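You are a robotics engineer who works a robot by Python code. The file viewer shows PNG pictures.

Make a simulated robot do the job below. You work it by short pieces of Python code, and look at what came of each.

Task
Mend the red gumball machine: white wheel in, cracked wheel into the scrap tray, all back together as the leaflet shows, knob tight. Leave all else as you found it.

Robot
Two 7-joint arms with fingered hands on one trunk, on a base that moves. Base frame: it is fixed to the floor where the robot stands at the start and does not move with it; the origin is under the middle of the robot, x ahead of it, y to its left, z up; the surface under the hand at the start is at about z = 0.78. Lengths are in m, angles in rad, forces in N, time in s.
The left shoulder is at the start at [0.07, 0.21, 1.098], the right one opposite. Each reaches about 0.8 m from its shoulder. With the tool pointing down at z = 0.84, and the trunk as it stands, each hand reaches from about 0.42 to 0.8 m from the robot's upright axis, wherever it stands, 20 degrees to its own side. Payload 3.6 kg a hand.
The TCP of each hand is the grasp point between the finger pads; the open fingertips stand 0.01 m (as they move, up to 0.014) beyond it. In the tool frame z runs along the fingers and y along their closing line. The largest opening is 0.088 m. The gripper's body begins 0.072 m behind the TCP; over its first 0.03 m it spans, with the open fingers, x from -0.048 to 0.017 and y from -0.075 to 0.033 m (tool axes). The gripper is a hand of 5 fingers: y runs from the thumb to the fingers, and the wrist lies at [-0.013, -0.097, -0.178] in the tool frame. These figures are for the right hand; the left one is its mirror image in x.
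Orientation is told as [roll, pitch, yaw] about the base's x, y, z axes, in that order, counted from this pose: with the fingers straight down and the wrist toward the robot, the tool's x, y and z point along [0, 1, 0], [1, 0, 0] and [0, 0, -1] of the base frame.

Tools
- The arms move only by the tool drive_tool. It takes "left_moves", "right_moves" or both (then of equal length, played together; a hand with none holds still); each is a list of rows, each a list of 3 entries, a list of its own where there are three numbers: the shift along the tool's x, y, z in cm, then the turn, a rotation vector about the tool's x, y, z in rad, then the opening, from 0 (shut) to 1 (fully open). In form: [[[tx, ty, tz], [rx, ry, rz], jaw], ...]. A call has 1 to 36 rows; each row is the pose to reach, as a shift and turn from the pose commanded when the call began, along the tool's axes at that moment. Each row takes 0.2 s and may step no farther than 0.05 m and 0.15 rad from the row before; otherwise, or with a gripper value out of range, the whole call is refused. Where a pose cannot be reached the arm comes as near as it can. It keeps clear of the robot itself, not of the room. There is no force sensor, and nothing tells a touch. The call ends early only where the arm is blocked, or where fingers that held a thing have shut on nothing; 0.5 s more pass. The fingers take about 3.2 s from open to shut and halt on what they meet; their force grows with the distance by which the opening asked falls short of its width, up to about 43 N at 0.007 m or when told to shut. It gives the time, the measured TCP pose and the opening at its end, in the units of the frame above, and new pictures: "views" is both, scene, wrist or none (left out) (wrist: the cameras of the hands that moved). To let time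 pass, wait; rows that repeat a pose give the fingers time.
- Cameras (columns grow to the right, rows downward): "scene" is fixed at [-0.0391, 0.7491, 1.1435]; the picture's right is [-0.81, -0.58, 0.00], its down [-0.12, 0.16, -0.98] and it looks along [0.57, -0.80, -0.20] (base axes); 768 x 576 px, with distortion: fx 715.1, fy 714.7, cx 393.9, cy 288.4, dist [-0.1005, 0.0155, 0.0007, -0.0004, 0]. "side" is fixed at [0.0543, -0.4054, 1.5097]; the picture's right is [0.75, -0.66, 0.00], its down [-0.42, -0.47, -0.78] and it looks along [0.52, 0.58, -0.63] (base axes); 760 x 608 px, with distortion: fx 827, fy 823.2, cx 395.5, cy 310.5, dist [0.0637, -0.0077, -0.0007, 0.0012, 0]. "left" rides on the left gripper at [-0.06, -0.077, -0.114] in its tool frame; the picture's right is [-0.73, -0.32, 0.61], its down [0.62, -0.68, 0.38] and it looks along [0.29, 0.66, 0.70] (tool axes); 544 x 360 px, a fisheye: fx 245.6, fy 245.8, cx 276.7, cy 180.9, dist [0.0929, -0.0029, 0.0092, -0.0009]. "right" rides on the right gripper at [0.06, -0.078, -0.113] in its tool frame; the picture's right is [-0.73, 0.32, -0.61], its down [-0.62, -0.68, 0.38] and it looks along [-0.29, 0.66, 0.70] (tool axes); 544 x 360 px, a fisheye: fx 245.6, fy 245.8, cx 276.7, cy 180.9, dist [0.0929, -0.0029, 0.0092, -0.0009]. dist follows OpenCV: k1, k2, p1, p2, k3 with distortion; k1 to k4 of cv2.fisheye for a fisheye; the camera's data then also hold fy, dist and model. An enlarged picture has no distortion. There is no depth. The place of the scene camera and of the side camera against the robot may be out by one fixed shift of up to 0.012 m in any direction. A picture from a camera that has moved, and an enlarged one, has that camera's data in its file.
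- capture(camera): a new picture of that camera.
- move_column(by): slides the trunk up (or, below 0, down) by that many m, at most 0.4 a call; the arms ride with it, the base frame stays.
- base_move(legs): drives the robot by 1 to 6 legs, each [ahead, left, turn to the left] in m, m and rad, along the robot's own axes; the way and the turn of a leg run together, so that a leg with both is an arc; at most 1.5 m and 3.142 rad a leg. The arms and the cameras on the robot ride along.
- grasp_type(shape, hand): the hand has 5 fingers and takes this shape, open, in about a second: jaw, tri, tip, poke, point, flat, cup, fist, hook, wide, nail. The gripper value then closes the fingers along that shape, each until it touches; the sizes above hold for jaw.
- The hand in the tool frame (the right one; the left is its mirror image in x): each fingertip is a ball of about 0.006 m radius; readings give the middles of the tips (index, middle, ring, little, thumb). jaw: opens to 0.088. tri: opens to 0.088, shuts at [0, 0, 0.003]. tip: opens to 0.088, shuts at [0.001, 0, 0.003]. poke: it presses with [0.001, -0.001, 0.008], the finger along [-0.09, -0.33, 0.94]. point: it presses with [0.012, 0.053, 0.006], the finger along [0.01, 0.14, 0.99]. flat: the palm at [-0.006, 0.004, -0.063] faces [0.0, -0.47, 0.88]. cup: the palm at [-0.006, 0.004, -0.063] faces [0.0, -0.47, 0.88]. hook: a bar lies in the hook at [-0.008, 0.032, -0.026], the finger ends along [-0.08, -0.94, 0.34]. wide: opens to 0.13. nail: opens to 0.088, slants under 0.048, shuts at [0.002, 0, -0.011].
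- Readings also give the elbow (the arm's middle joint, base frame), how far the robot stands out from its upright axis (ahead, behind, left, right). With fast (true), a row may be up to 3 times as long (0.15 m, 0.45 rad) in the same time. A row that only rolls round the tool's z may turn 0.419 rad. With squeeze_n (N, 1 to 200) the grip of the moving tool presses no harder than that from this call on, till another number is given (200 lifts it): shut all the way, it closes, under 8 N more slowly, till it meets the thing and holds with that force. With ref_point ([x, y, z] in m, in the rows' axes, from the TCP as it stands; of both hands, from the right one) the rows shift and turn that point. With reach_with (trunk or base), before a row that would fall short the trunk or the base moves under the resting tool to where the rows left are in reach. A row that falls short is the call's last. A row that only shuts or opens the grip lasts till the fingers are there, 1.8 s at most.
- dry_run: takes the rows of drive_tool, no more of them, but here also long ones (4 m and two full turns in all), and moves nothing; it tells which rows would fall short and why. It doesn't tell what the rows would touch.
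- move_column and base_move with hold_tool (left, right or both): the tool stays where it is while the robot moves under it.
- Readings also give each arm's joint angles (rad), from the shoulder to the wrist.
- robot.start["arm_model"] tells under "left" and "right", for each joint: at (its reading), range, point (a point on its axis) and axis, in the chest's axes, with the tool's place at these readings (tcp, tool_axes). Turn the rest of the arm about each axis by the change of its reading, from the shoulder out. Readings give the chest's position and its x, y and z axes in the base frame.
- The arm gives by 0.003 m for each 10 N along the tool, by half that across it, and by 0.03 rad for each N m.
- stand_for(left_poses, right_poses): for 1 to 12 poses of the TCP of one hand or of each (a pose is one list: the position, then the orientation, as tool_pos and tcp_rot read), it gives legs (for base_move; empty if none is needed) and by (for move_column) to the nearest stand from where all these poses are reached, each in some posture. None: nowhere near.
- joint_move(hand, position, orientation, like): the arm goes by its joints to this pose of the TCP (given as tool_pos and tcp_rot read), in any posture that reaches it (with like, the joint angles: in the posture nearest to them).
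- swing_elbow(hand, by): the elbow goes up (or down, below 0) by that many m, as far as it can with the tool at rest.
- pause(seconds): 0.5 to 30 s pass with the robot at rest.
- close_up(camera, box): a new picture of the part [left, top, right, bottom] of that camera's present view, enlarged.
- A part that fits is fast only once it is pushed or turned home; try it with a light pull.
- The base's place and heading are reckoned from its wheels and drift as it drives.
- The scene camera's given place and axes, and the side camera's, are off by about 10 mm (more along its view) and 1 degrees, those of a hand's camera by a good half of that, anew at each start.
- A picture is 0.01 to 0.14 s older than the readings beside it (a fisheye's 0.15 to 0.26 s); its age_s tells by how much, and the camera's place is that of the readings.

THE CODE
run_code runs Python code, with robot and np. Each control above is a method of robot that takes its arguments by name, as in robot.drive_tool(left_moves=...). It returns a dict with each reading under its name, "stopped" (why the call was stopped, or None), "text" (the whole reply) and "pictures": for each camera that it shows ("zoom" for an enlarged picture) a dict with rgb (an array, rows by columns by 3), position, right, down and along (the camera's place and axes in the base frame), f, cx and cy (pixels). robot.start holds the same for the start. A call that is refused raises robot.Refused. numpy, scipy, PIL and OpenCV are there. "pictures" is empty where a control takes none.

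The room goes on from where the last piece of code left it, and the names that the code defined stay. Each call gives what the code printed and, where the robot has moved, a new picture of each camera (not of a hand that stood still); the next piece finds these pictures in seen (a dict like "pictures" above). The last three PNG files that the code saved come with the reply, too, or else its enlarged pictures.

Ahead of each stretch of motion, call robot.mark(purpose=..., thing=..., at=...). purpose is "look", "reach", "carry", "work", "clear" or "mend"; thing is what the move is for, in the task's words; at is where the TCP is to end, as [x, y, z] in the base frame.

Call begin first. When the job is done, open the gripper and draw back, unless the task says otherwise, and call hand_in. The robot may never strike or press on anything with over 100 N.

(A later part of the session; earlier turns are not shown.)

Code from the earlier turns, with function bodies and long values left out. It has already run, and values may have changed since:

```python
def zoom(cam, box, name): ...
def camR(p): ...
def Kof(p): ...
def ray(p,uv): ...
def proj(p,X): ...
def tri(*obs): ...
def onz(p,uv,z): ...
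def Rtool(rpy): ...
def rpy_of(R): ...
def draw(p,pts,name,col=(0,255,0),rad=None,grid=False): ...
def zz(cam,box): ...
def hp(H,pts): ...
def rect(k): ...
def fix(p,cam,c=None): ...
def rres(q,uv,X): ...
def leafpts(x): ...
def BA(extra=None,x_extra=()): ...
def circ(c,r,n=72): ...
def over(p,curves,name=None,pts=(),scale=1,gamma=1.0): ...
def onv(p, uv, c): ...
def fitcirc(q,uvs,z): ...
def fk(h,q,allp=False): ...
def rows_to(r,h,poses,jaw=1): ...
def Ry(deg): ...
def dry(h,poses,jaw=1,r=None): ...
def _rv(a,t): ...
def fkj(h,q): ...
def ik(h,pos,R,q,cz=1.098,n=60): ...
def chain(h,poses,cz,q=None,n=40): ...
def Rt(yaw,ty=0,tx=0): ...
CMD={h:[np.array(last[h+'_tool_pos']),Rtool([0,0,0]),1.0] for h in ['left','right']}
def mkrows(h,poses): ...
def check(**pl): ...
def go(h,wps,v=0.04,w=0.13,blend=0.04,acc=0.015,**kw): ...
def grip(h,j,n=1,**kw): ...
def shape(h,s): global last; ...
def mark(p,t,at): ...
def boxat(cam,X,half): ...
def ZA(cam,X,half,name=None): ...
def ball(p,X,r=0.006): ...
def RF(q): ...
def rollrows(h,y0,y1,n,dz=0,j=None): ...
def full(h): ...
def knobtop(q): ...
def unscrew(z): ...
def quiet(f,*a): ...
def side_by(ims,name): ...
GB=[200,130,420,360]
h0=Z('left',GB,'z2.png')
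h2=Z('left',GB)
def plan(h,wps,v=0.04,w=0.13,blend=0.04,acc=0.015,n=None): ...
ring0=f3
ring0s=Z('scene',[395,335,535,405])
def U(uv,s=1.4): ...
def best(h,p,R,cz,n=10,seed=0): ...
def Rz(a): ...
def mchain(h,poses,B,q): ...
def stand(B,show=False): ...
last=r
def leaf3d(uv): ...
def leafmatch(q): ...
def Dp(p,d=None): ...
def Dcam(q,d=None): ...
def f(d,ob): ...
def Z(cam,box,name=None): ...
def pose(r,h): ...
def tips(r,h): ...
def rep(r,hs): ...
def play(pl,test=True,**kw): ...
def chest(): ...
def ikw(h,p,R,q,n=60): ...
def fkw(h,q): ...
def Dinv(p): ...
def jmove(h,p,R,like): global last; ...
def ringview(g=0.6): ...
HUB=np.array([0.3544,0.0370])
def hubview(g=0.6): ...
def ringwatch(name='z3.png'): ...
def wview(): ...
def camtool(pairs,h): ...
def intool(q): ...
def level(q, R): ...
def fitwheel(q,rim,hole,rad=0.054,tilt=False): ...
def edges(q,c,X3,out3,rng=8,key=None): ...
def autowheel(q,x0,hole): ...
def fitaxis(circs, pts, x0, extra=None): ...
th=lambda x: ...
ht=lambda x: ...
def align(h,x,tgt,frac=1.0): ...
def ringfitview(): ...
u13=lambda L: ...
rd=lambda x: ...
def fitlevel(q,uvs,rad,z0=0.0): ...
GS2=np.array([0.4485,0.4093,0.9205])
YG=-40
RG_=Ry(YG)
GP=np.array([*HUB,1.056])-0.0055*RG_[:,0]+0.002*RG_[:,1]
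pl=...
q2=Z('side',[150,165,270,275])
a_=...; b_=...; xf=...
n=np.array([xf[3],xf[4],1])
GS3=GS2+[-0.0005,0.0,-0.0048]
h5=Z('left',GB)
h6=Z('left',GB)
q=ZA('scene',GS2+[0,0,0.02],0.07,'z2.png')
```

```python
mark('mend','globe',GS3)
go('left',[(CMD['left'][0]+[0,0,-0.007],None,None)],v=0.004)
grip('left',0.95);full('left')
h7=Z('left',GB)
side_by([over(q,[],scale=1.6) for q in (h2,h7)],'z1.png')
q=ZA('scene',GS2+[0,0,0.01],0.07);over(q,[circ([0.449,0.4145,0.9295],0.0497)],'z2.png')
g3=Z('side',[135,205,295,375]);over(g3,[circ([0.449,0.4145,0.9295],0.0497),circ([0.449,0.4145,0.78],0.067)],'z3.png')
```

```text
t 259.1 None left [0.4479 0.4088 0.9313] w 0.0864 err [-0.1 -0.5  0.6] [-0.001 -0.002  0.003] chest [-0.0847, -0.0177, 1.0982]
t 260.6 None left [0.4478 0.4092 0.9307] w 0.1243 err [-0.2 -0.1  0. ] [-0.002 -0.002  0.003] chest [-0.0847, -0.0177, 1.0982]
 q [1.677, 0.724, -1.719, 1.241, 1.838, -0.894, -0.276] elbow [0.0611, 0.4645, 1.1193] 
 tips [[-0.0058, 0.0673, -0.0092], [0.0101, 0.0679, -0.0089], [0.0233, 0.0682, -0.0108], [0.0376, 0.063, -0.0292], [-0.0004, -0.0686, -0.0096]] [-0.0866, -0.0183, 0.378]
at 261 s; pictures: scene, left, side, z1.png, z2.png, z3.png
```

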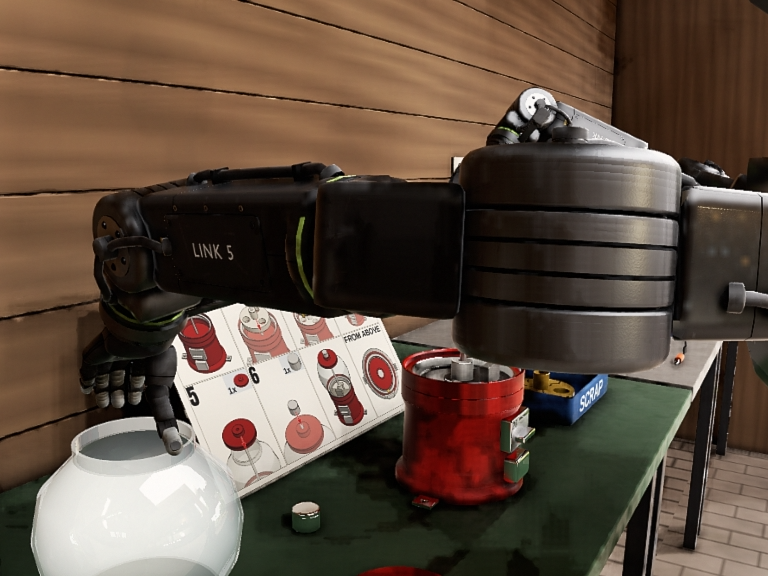

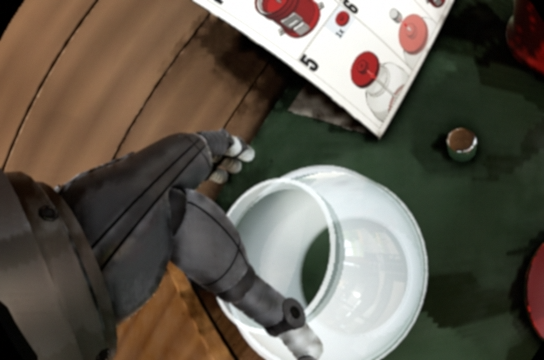

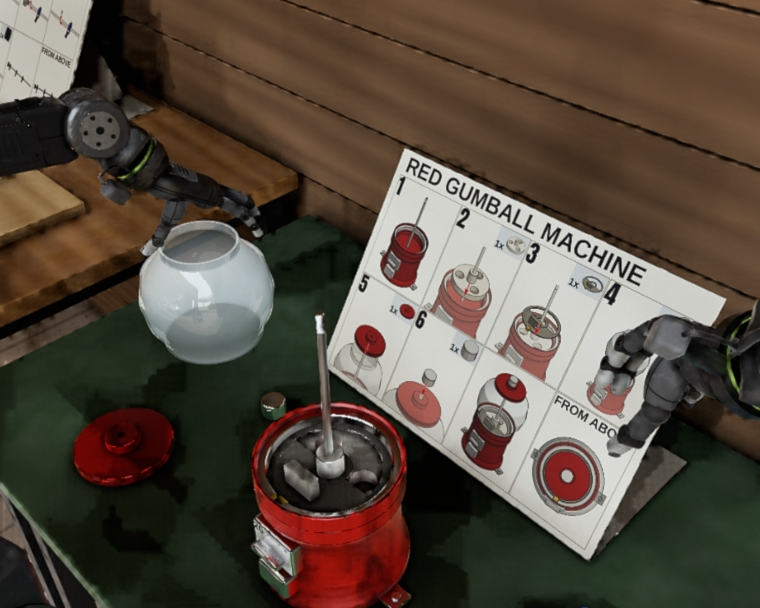

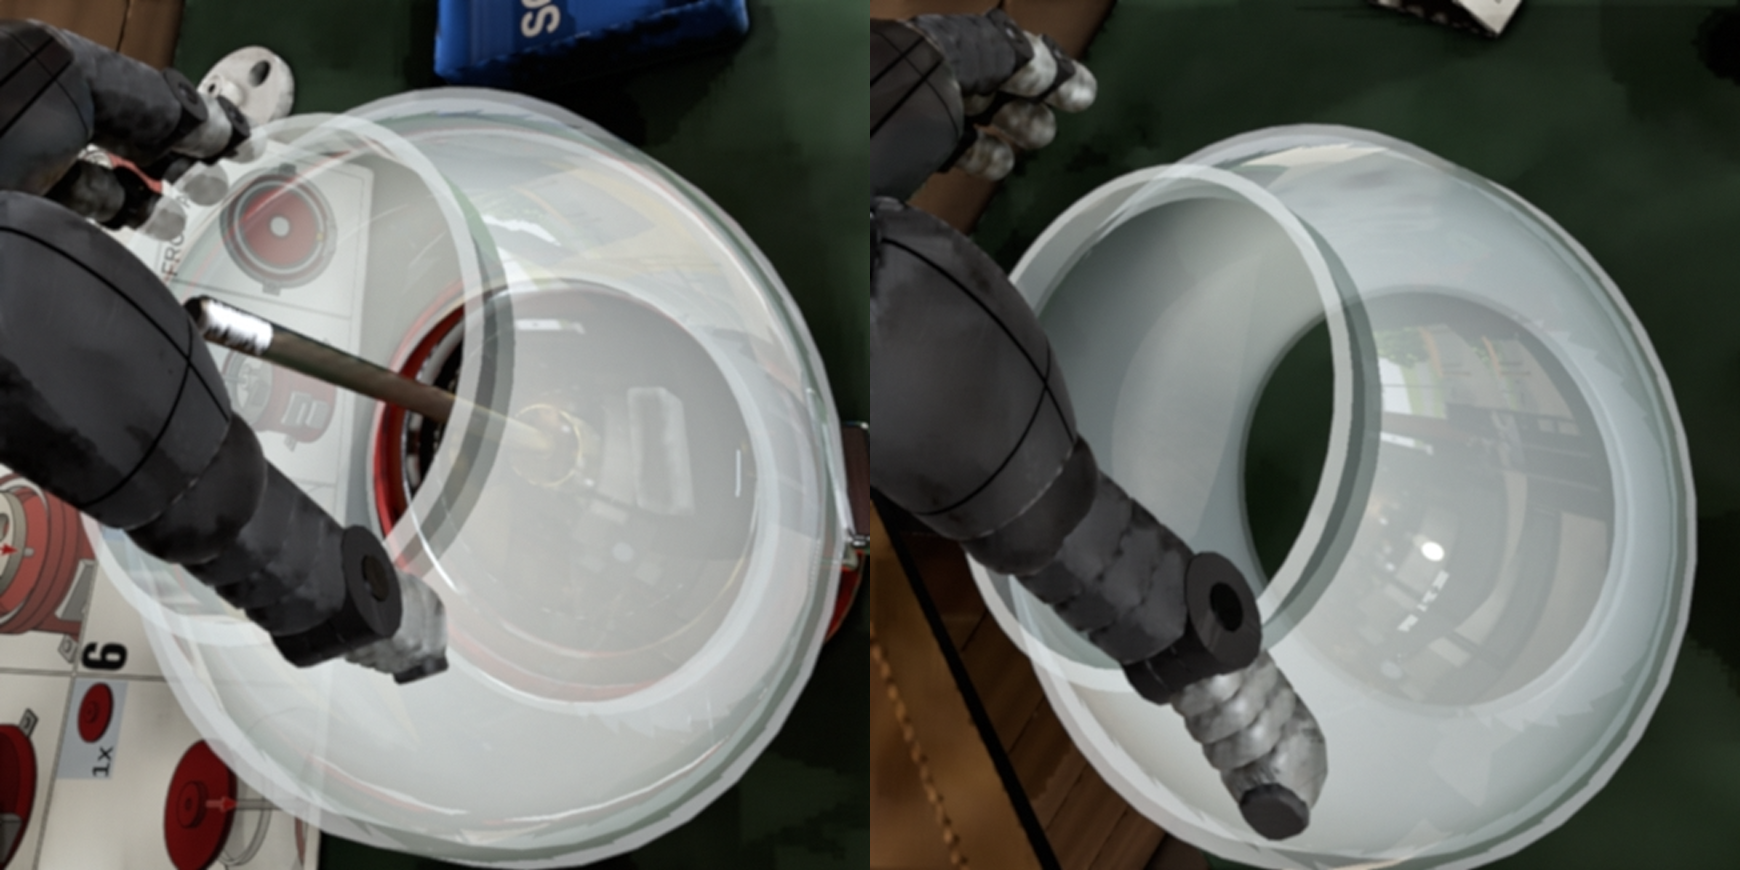

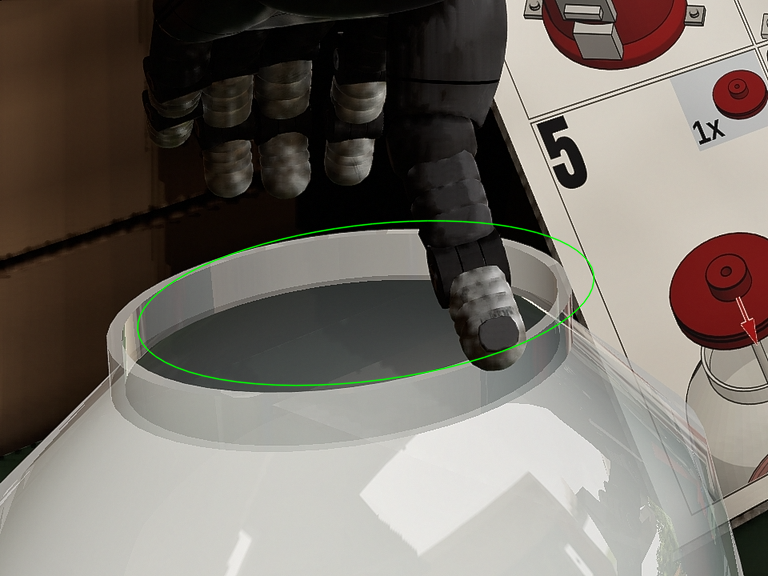

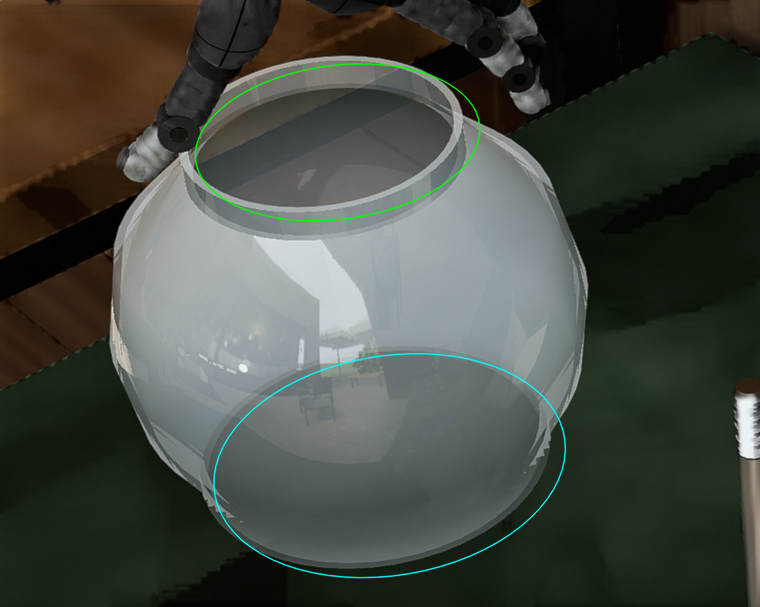

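```python
n2=fitlevel(h2,[U(p,1.6) for p in [(320,113),(405,143),(458,210),(482,310),(472,410),(435,505),(400,555),(225,645),(140,617),(90,545),(230,143)]],0.0497)
n7=fitlevel(h7,[U((p[0]-870,p[1]),1.6) for p in [(1185,164),(1270,193),(1327,265),(1352,375),(1338,485),(1295,575),(1265,612),(1120,691),(1030,660),(978,580),(1015,268),(1090,194)]],0.0497)
print(n2,n7)
xf,a_,b_=fitaxis([(q,[(107,340),(140,295),(220,257),(320,235),(400,229),(520,241),(568,285),(540,332),(400,381),(280,392),(170,382)],0,0.0497),
 (g3,[(178,148),(215,196),(300,212),(390,194),(450,152),(462,115),(420,70),(340,56),(260,67)],0,0.0497)],[],[0.448,0.42,0.93,0,0]);print(xf,a_,b_)
```

```text
(array([0.0002, 0.0084, 0.0056]), np.float64(0.0013326450839464057)) (array([-0.0034,  0.0154, -0.0033]), np.float64(0.0007262489884231962))
[ 0.4469  0.4224  0.9303  0.0027 -0.0094] 0.001 0.0004
at 261 s; pictures: none, as the robot has not moved
```

```python
GS4=CMD['left'][0]+[-0.0023,0.0083,-0.0122]
mark('mend','globe',GS4)
go('left',[(GS4+[0,0,0.007],None,None),(GS4,None,0.92)],v=0.007,blend=0.003)
grip('left',0.0,squeeze_n=15);full('left')
h5=Z('left',GB);side_by([h0['rgb'],h5['rgb']],'z1.png')
q=ZA('scene',GS4+[0,0,0.01],0.07,'z2.png');q2=Z('side',[145,175,265,285],'z3.png')
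```

```text
t 261.7 None left [0.4457 0.4173 0.9181] w 0.119 err [-0.  -0.3 -0.4] [-0.002 -0.002  0.003] chest [-0.0848, -0.0177, 1.0982]
t 263.5 None left [0.4465 0.4151 0.9205] w 0.0933 err [ 0.8 -2.5  2. ] [-0.004 -0.005  0.   ] chest [-0.086, -0.0172, 1.0981]
 q [1.649, 0.735, -1.71, 1.229, 1.84, -0.876, -0.307] elbow [0.0623, 0.4654, 1.1134] 
 tips [[-0.0053, 0.053, 0.0009], [0.0104, 0.0531, 0.003], [0.0228, 0.0491, 0.0], [0.0358, 0.0444, -0.0142], [0.0002, -0.0556, -0.0009]] [-0.0866, -0.0183, 0.378]
at 263 s; pictures: scene, left, side, z1.png, z2.png, z3.png
```

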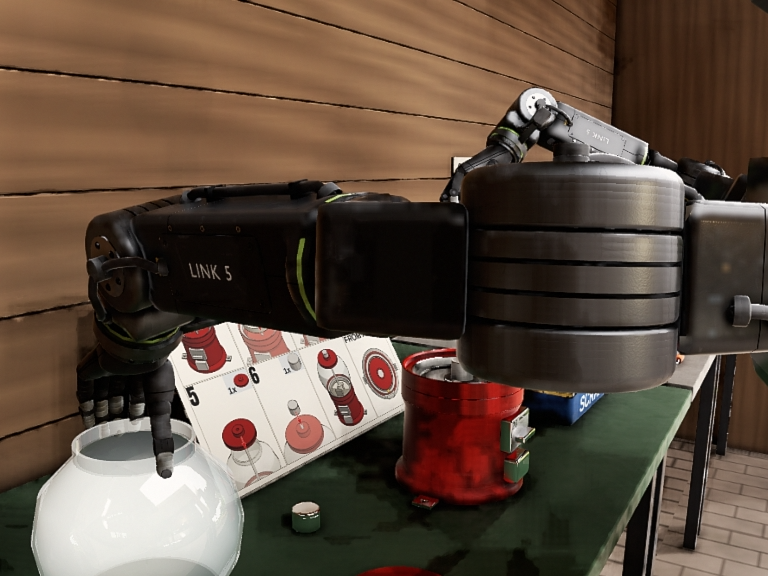

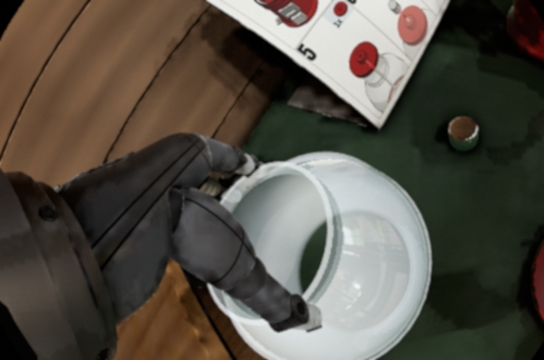

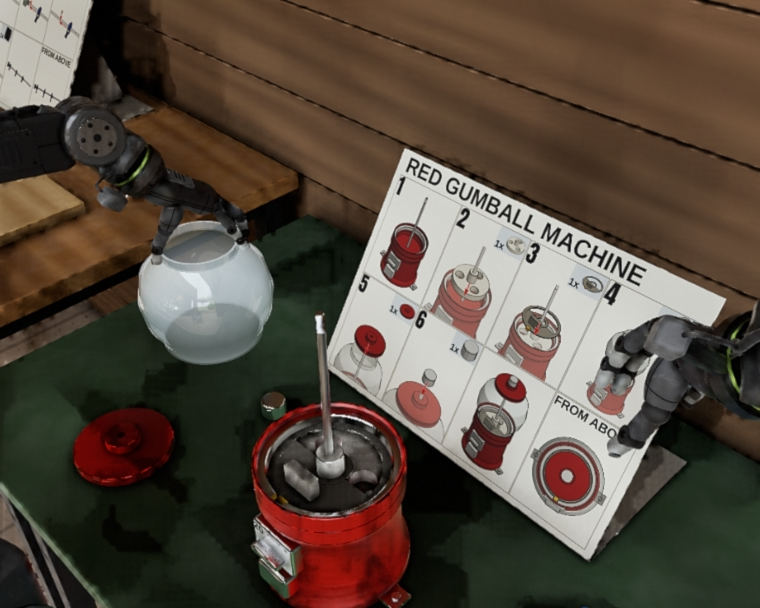

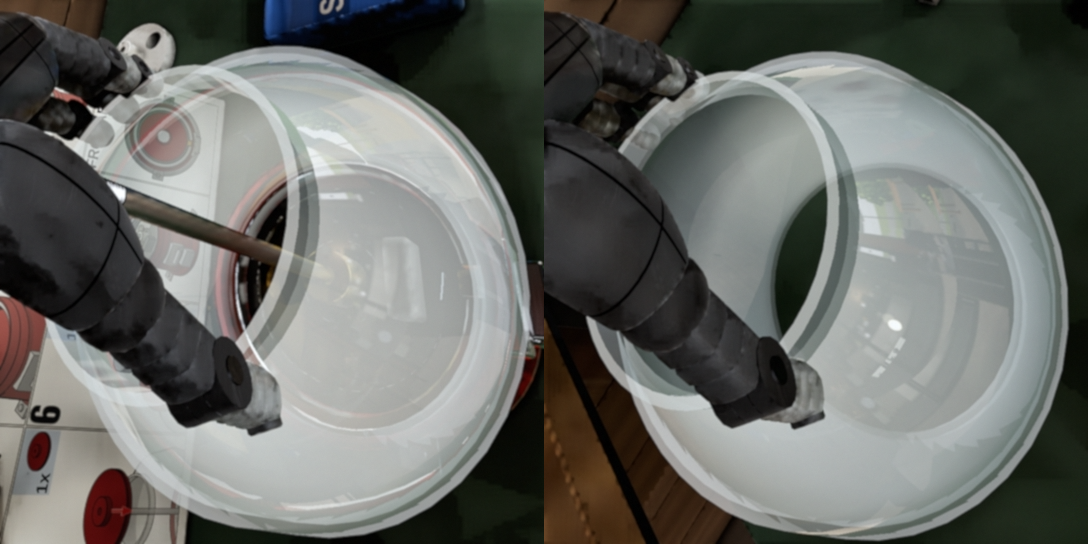

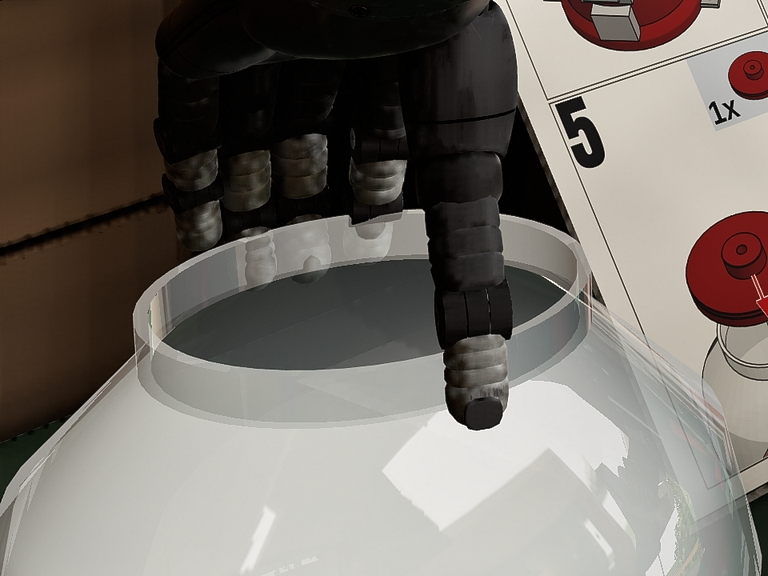

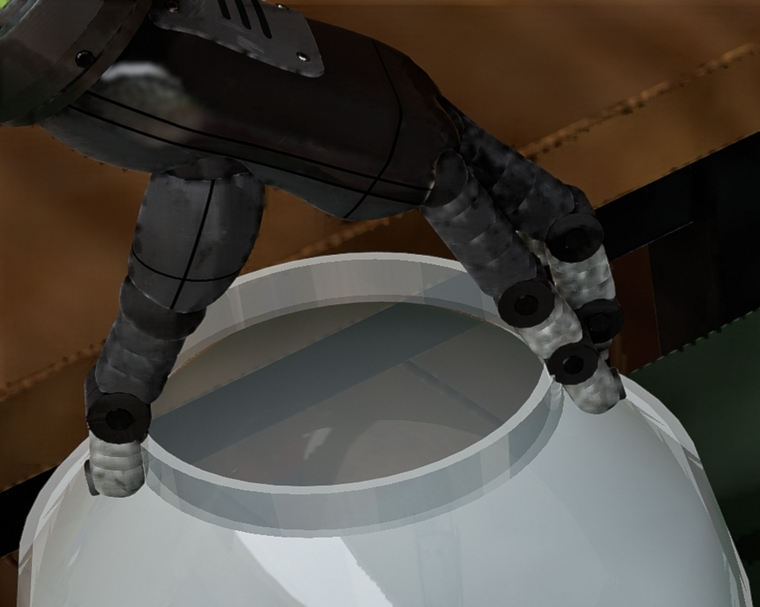

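```python
mark('carry','globe',GP)
go('left',[(GS4+[0.0004,-0.0012,0.022],None,None)],v=0.005);full('left')
h6=Z('left',GB);side_by([h2['rgb'],h5['rgb'],h6['rgb']],'z1.png')
q=ZA('scene',GS4+[0,0,0.03],0.07,'z2.png');q2=Z('side',[145,165,265,275],'z3.png')
```

```text
t 264.9 None left [0.4452 0.4161 0.9399] w 0.0929 err [-0.9 -0.3 -0.6] [-0.003  0.001  0.002] chest [-0.0855, -0.0172, 1.0975]
 q [1.702, 0.731, -1.733, 1.225, 1.869, -0.908, -0.302] elbow [0.0601, 0.4654, 1.1267] 
 tips [[-0.0056, 0.0515, 0.0016], [0.0093, 0.0521, 0.0018], [0.0235, 0.0504, -0.0008], [0.0358, 0.0444, -0.0142], [-0.0005, -0.0523, -0.0002]] [-0.0866, -0.0183, 0.378]
at 265 s; pictures: scene, left, side, z1.png, z2.png, z3.png
```

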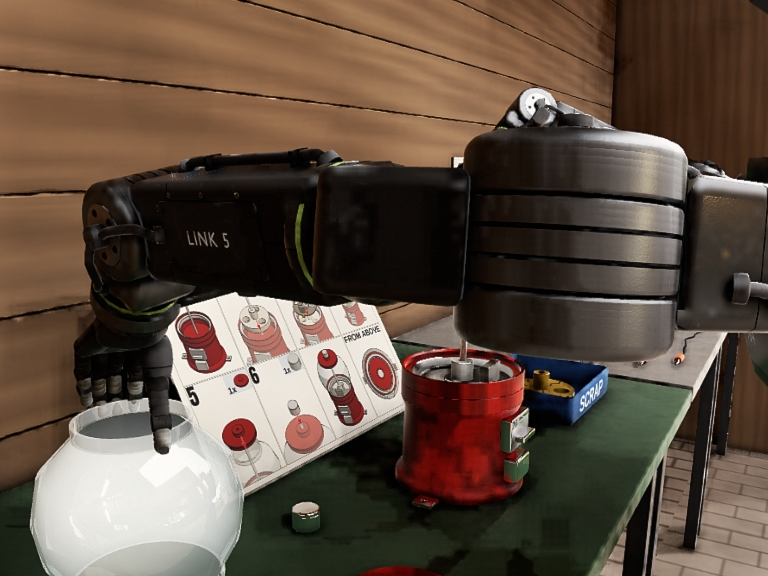

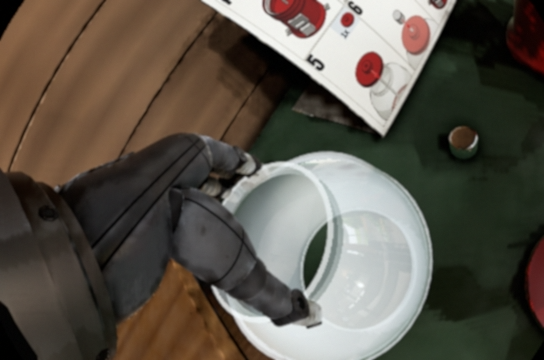

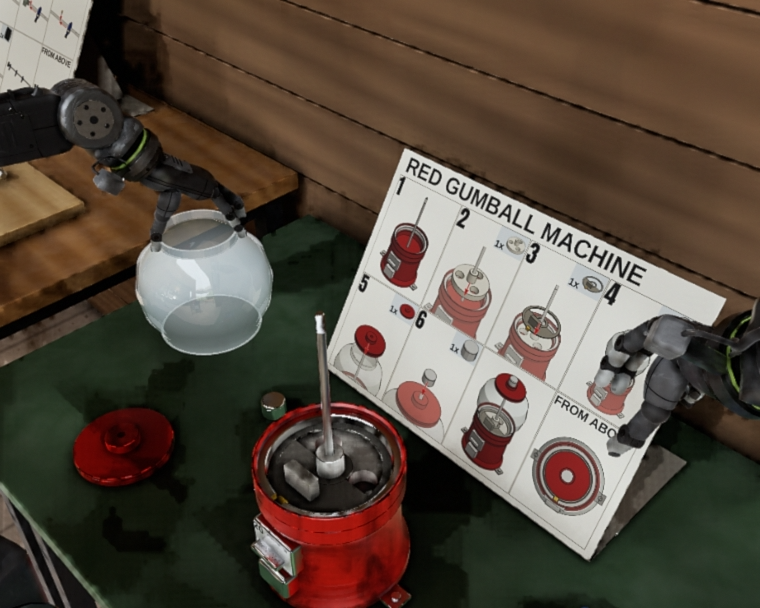

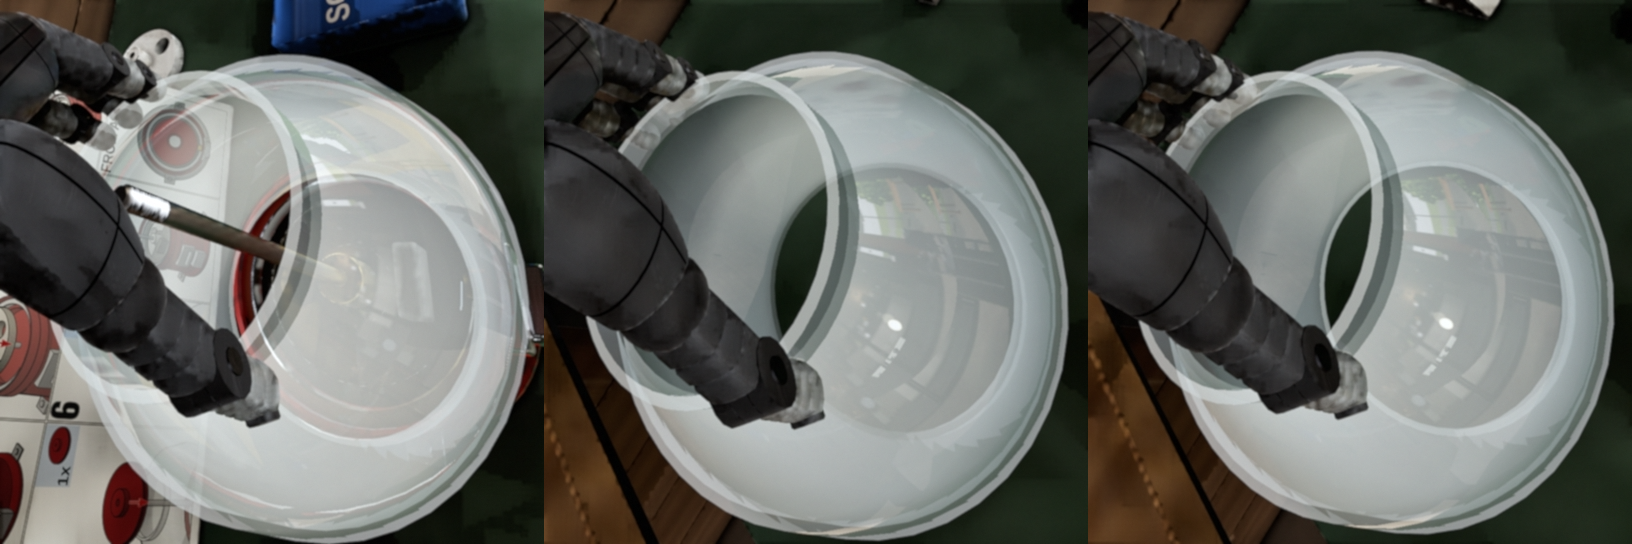

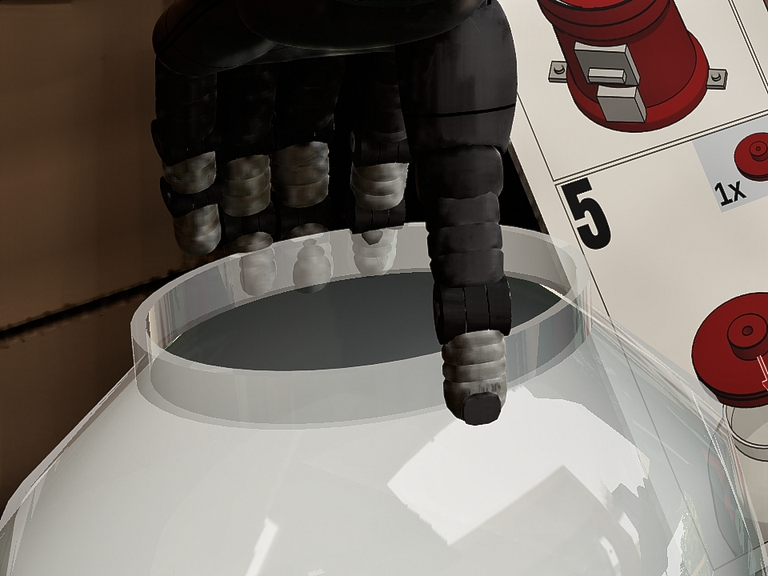

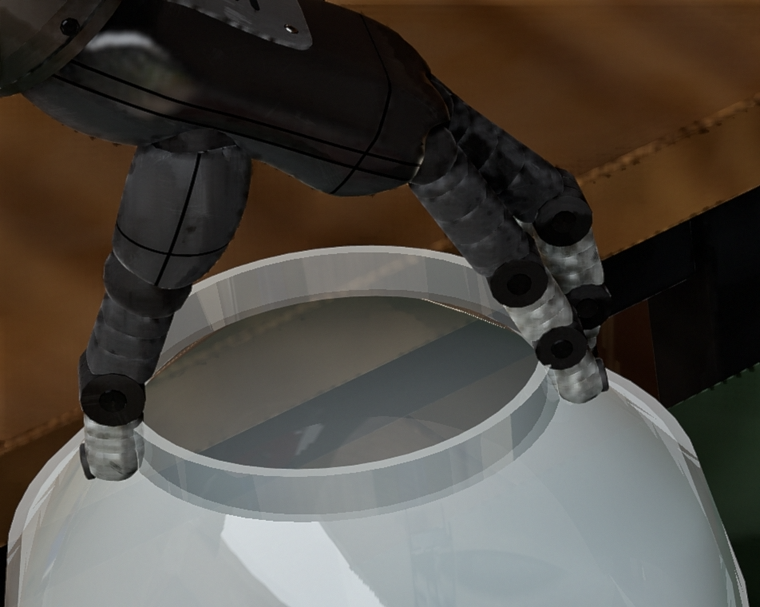

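```python
last=robot.pause(seconds=1.0);rep(last,['left']);full('left')
h8=Z('left',GB);side_by([h6['rgb'],h8['rgb']],'z1.png')
q=ZA('scene',GS4+[0,0,0.03],0.07,'z2.png')
```

```text
t 265.9 None left [0.4453 0.4162 0.9397] w 0.0933 err [-0.8 -0.2 -0.8] [-0.003  0.001  0.   ] chest [-0.0854, -0.0172, 1.0975]
 q [1.702, 0.731, -1.733, 1.225, 1.869, -0.908, -0.302] elbow [0.0601, 0.4654, 1.1267] 
 tips [[-0.0066, 0.0513, 0.0011], [0.0093, 0.0521, 0.0018], [0.0235, 0.0504, -0.0008], [0.0358, 0.0444, -0.0142], [0.0004, -0.0541, -0.0004]] [-0.0866, -0.0183, 0.378]
at 266 s; pictures: scene, side, z1.png, z2.png
```

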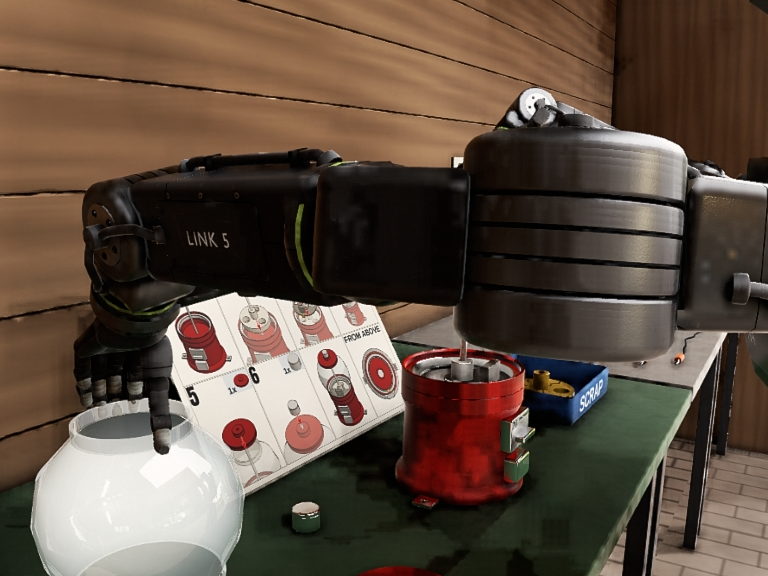

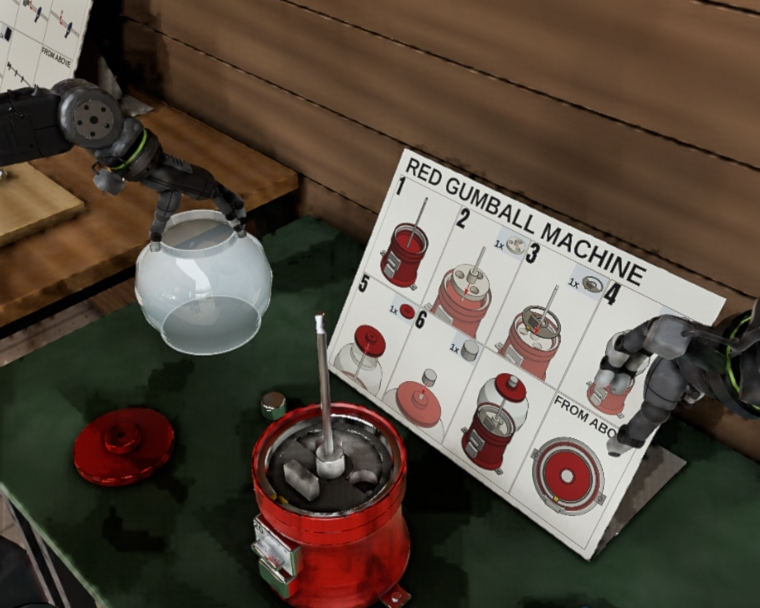

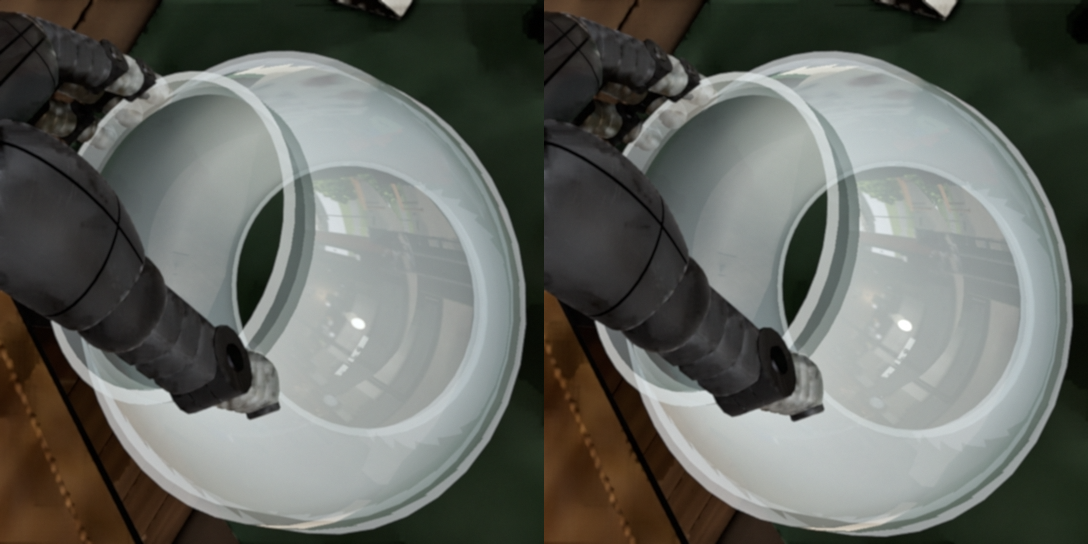

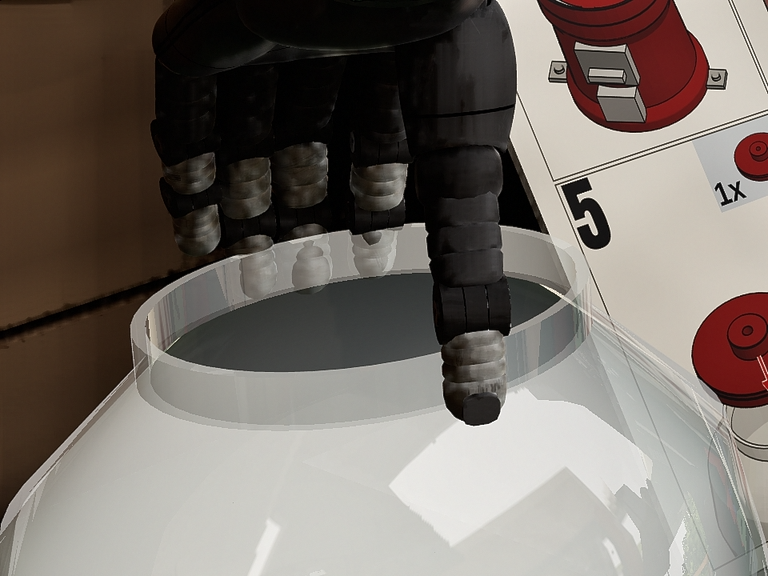

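```python
GP=np.array([*HUB,1.056])-0.005*RG_[:,0]
pl=plan('left',[([0.446,0.414,1.07],Ry(-15),None,0.028),([0.375,0.21,1.268],Ry(-28),None,0.032),(GP+[0,0,0.218],RG_,None,0.028),(GP+[0,0,0.05],None,None,0.026),(GP+[0,0,0.021],None,None,0.012)],blend=[0.06,0.07,0.045,0.01],acc=0.008)
mark('carry','globe',GP)
play({'left':pl});full('left')
h9=Z('left',GB);side_by([h8['rgb'],h9['rgb']],'z3.png')
def globeview():
    a=Z('side',[215,285,435,545]);b=Z('scene',[390,310,540,400]);c=Z('right',[40,30,200,230]);d=Z('scene',[380,190,560,400])
    return a,b,c,d
gv=globeview();over(gv[0],[],'z1.png',scale=1.6);side_by([gv[1]['rgb'],gv[3]['rgb']],'z2.png')
side_by([h8['rgb'],h9['rgb'],gv[2]['rgb']],'z3.png')
```

```text
t 272.8 None left [0.3497 0.0322 1.0769] w 0.0917 err [-1.5 -1.  -0.1] [ 0.    -0.001  0.   ] chest [-0.0845, -0.0177, 1.0975]
 q [2.332, 0.232, -1.904, 1.773, 2.053, -0.728, 0.382] elbow [0.0962, 0.3253, 1.3025] 
 tips [[-0.0061, 0.0508, 0.0023], [0.0089, 0.0512, 0.0032], [0.0231, 0.049, 0.0011], [0.0358, 0.0444, -0.0142], [0.0003, -0.0551, -0.0009]] [-0.0866, -0.0183, 0.378]
at 273 s; pictures: scene, left, side, z1.png, z2.png, z3.png
```

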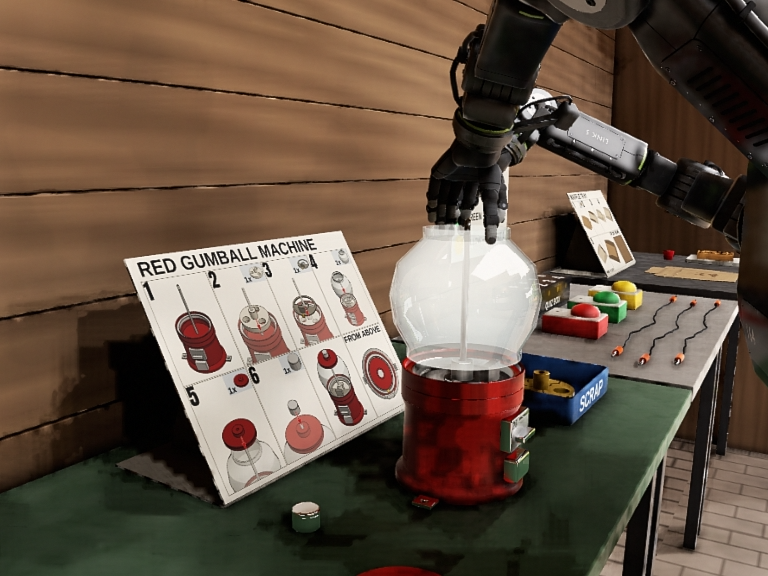

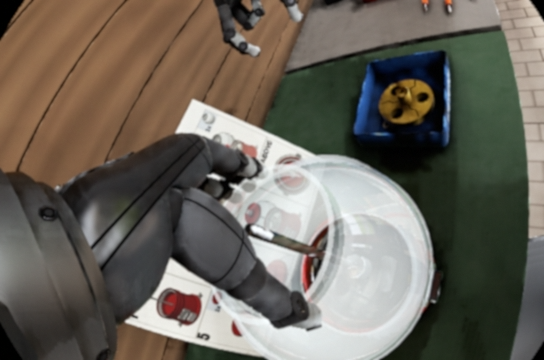

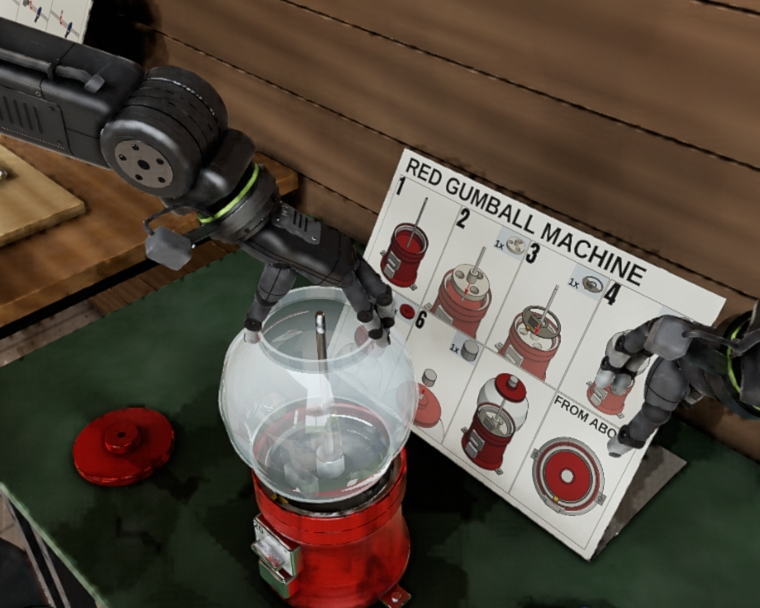

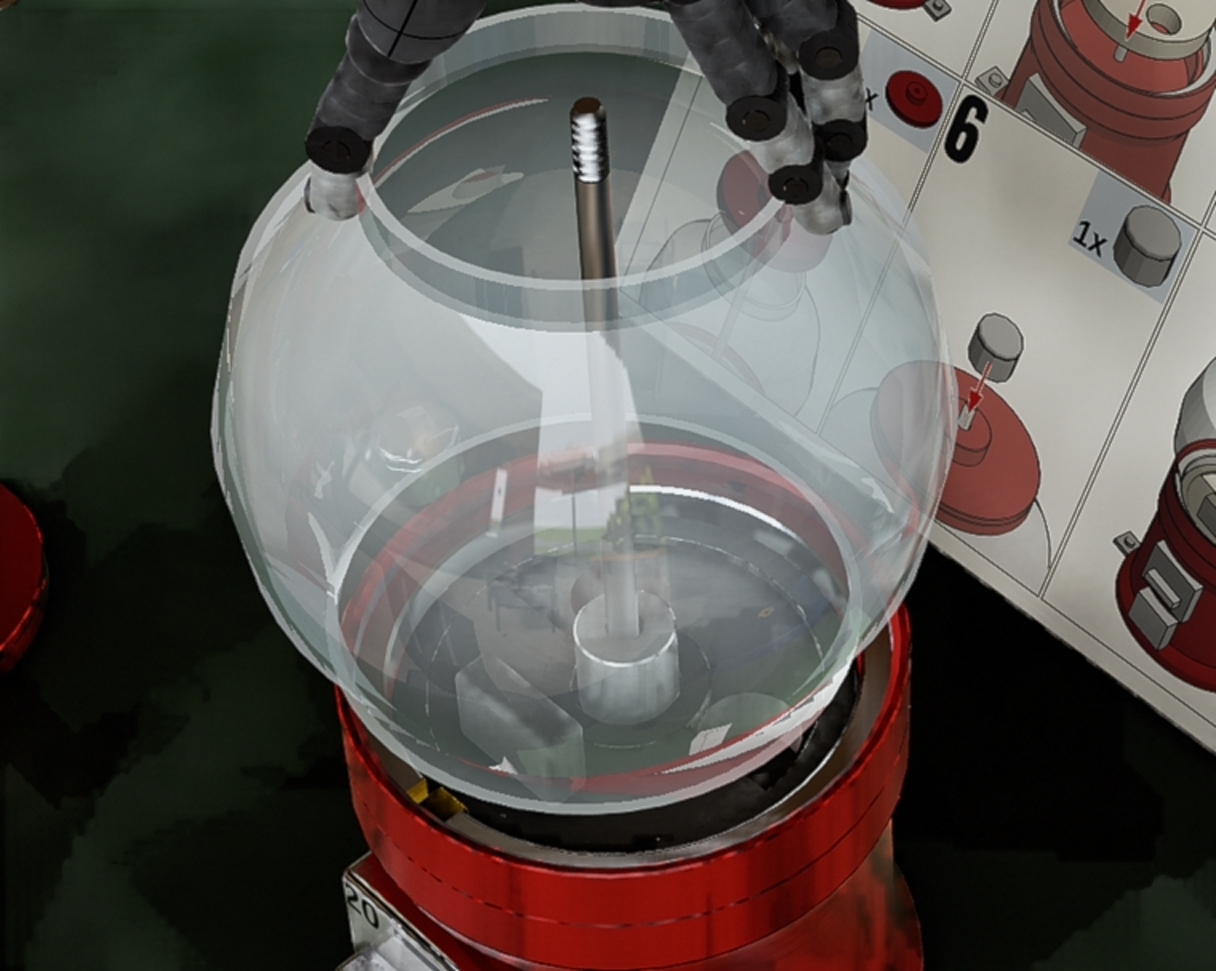

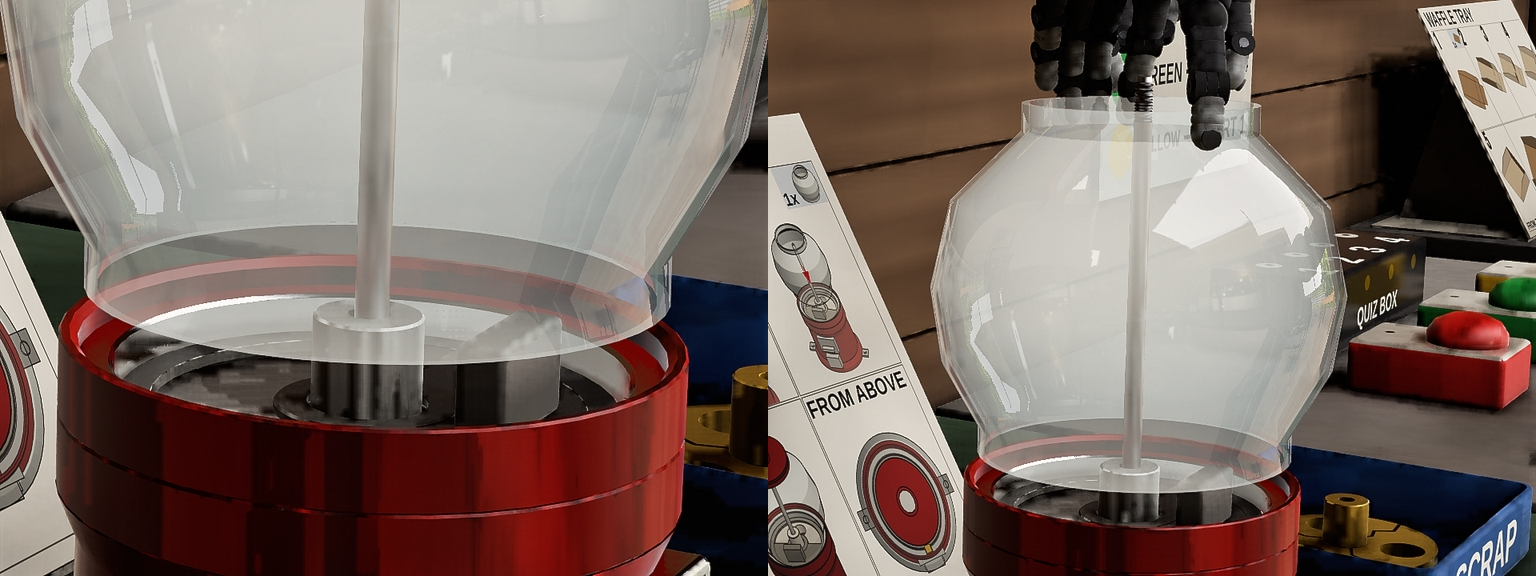

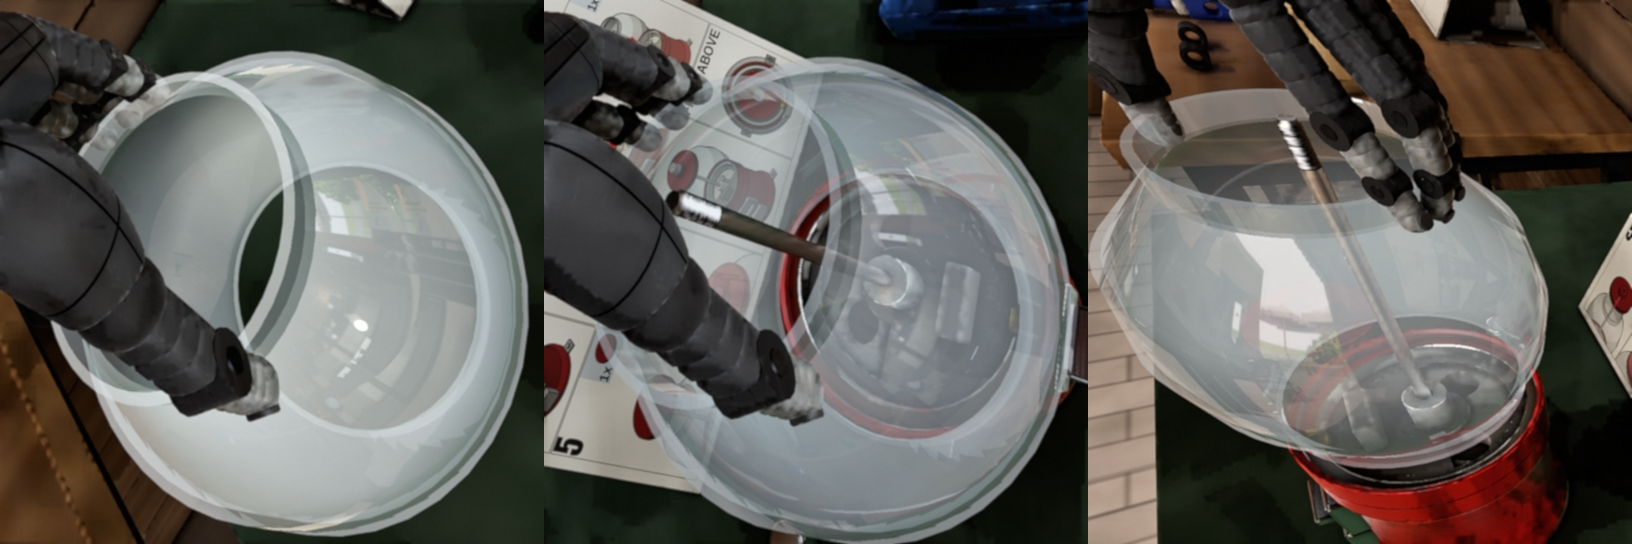

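```python
u16=lambda L:[U(p,1.6) for p in L]
gf,a_,b_=fitaxis([(gv[0],u16([(327,610),(360,710),(450,785),(580,814),(720,788),(820,715),(862,610)]),0,lambda x:x[5]),
 (gv[1],[(84,288),(150,330),(260,357),(400,366),(540,357),(630,336),(671,305)],0,lambda x:x[5]),
 (gv[0],u16([(440,258),(580,292),(700,268),(775,215),(570,4)]),lambda x:x[6],0.0497),(gv[3],[(254,102),(493,109),(340,113),(380,115)],lambda x:x[6],0.0497)],[],[0.35,0.04,0.935,0,0,0.067,0.15])
print(gf,a_,b_,(gf[:2]-HUB)*1000,np.degrees(gf[3:5]))
bf,a_,b_=fitaxis([(ring0,[U(p) for p in [(103,350),(190,530),(500,632),(800,520),(924,310),(800,100),(520,12),(250,90)]],0,lambda x:x[5]),(ring0s,[U(p) for p in [(50,355),(200,465),(550,507),(900,472),(994,390),(800,277),(450,237),(150,277)]],0,lambda x:x[5])],[],[0.354,0.037,0.922,0,0,0.072]);print(bf,a_,b_)
```

```text
[ 0.3512  0.0424  0.9353  0.0207 -0.0129  0.0668  0.149 ] 0.001 0.0004 [-3.1963  5.3511] [ 1.1854 -0.7369]
[0.3544 0.0376 0.9216 0.0019 0.0089 0.0724] 0.0012 0.0006
at 273 s; pictures: none, as the robot has not moved
```

```python
GC=np.array([0.3544,0.0374])
p,R=align('left',gf,[*GC,0.9245],0.0)
go('left',[(p+[0,0,0.004],R,None,0.003),(p,None,None,0.003)],blend=0.002,acc=0.002)
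def gcheck(z):
    a=Z('side',[235,400,425,550]);b=Z('scene',[390,320,540,410])
    over(a,[circ([*GC,z],0.0668)],'z1.png',scale=1.3);over(b,[circ([*GC,z],0.0668)],'z2.png',scale=1.3)
gcheck(0.9245)
```

```text
t 274.5 None left [0.3558 0.028  1.0652] w 0.0917 err [ 1.4 -0.3 -1. ] [ 0.    -0.001 -0.002] chest [-0.0844, -0.0178, 1.0975]
at 275 s; pictures: scene, left, side, z1.png, z2.png
```

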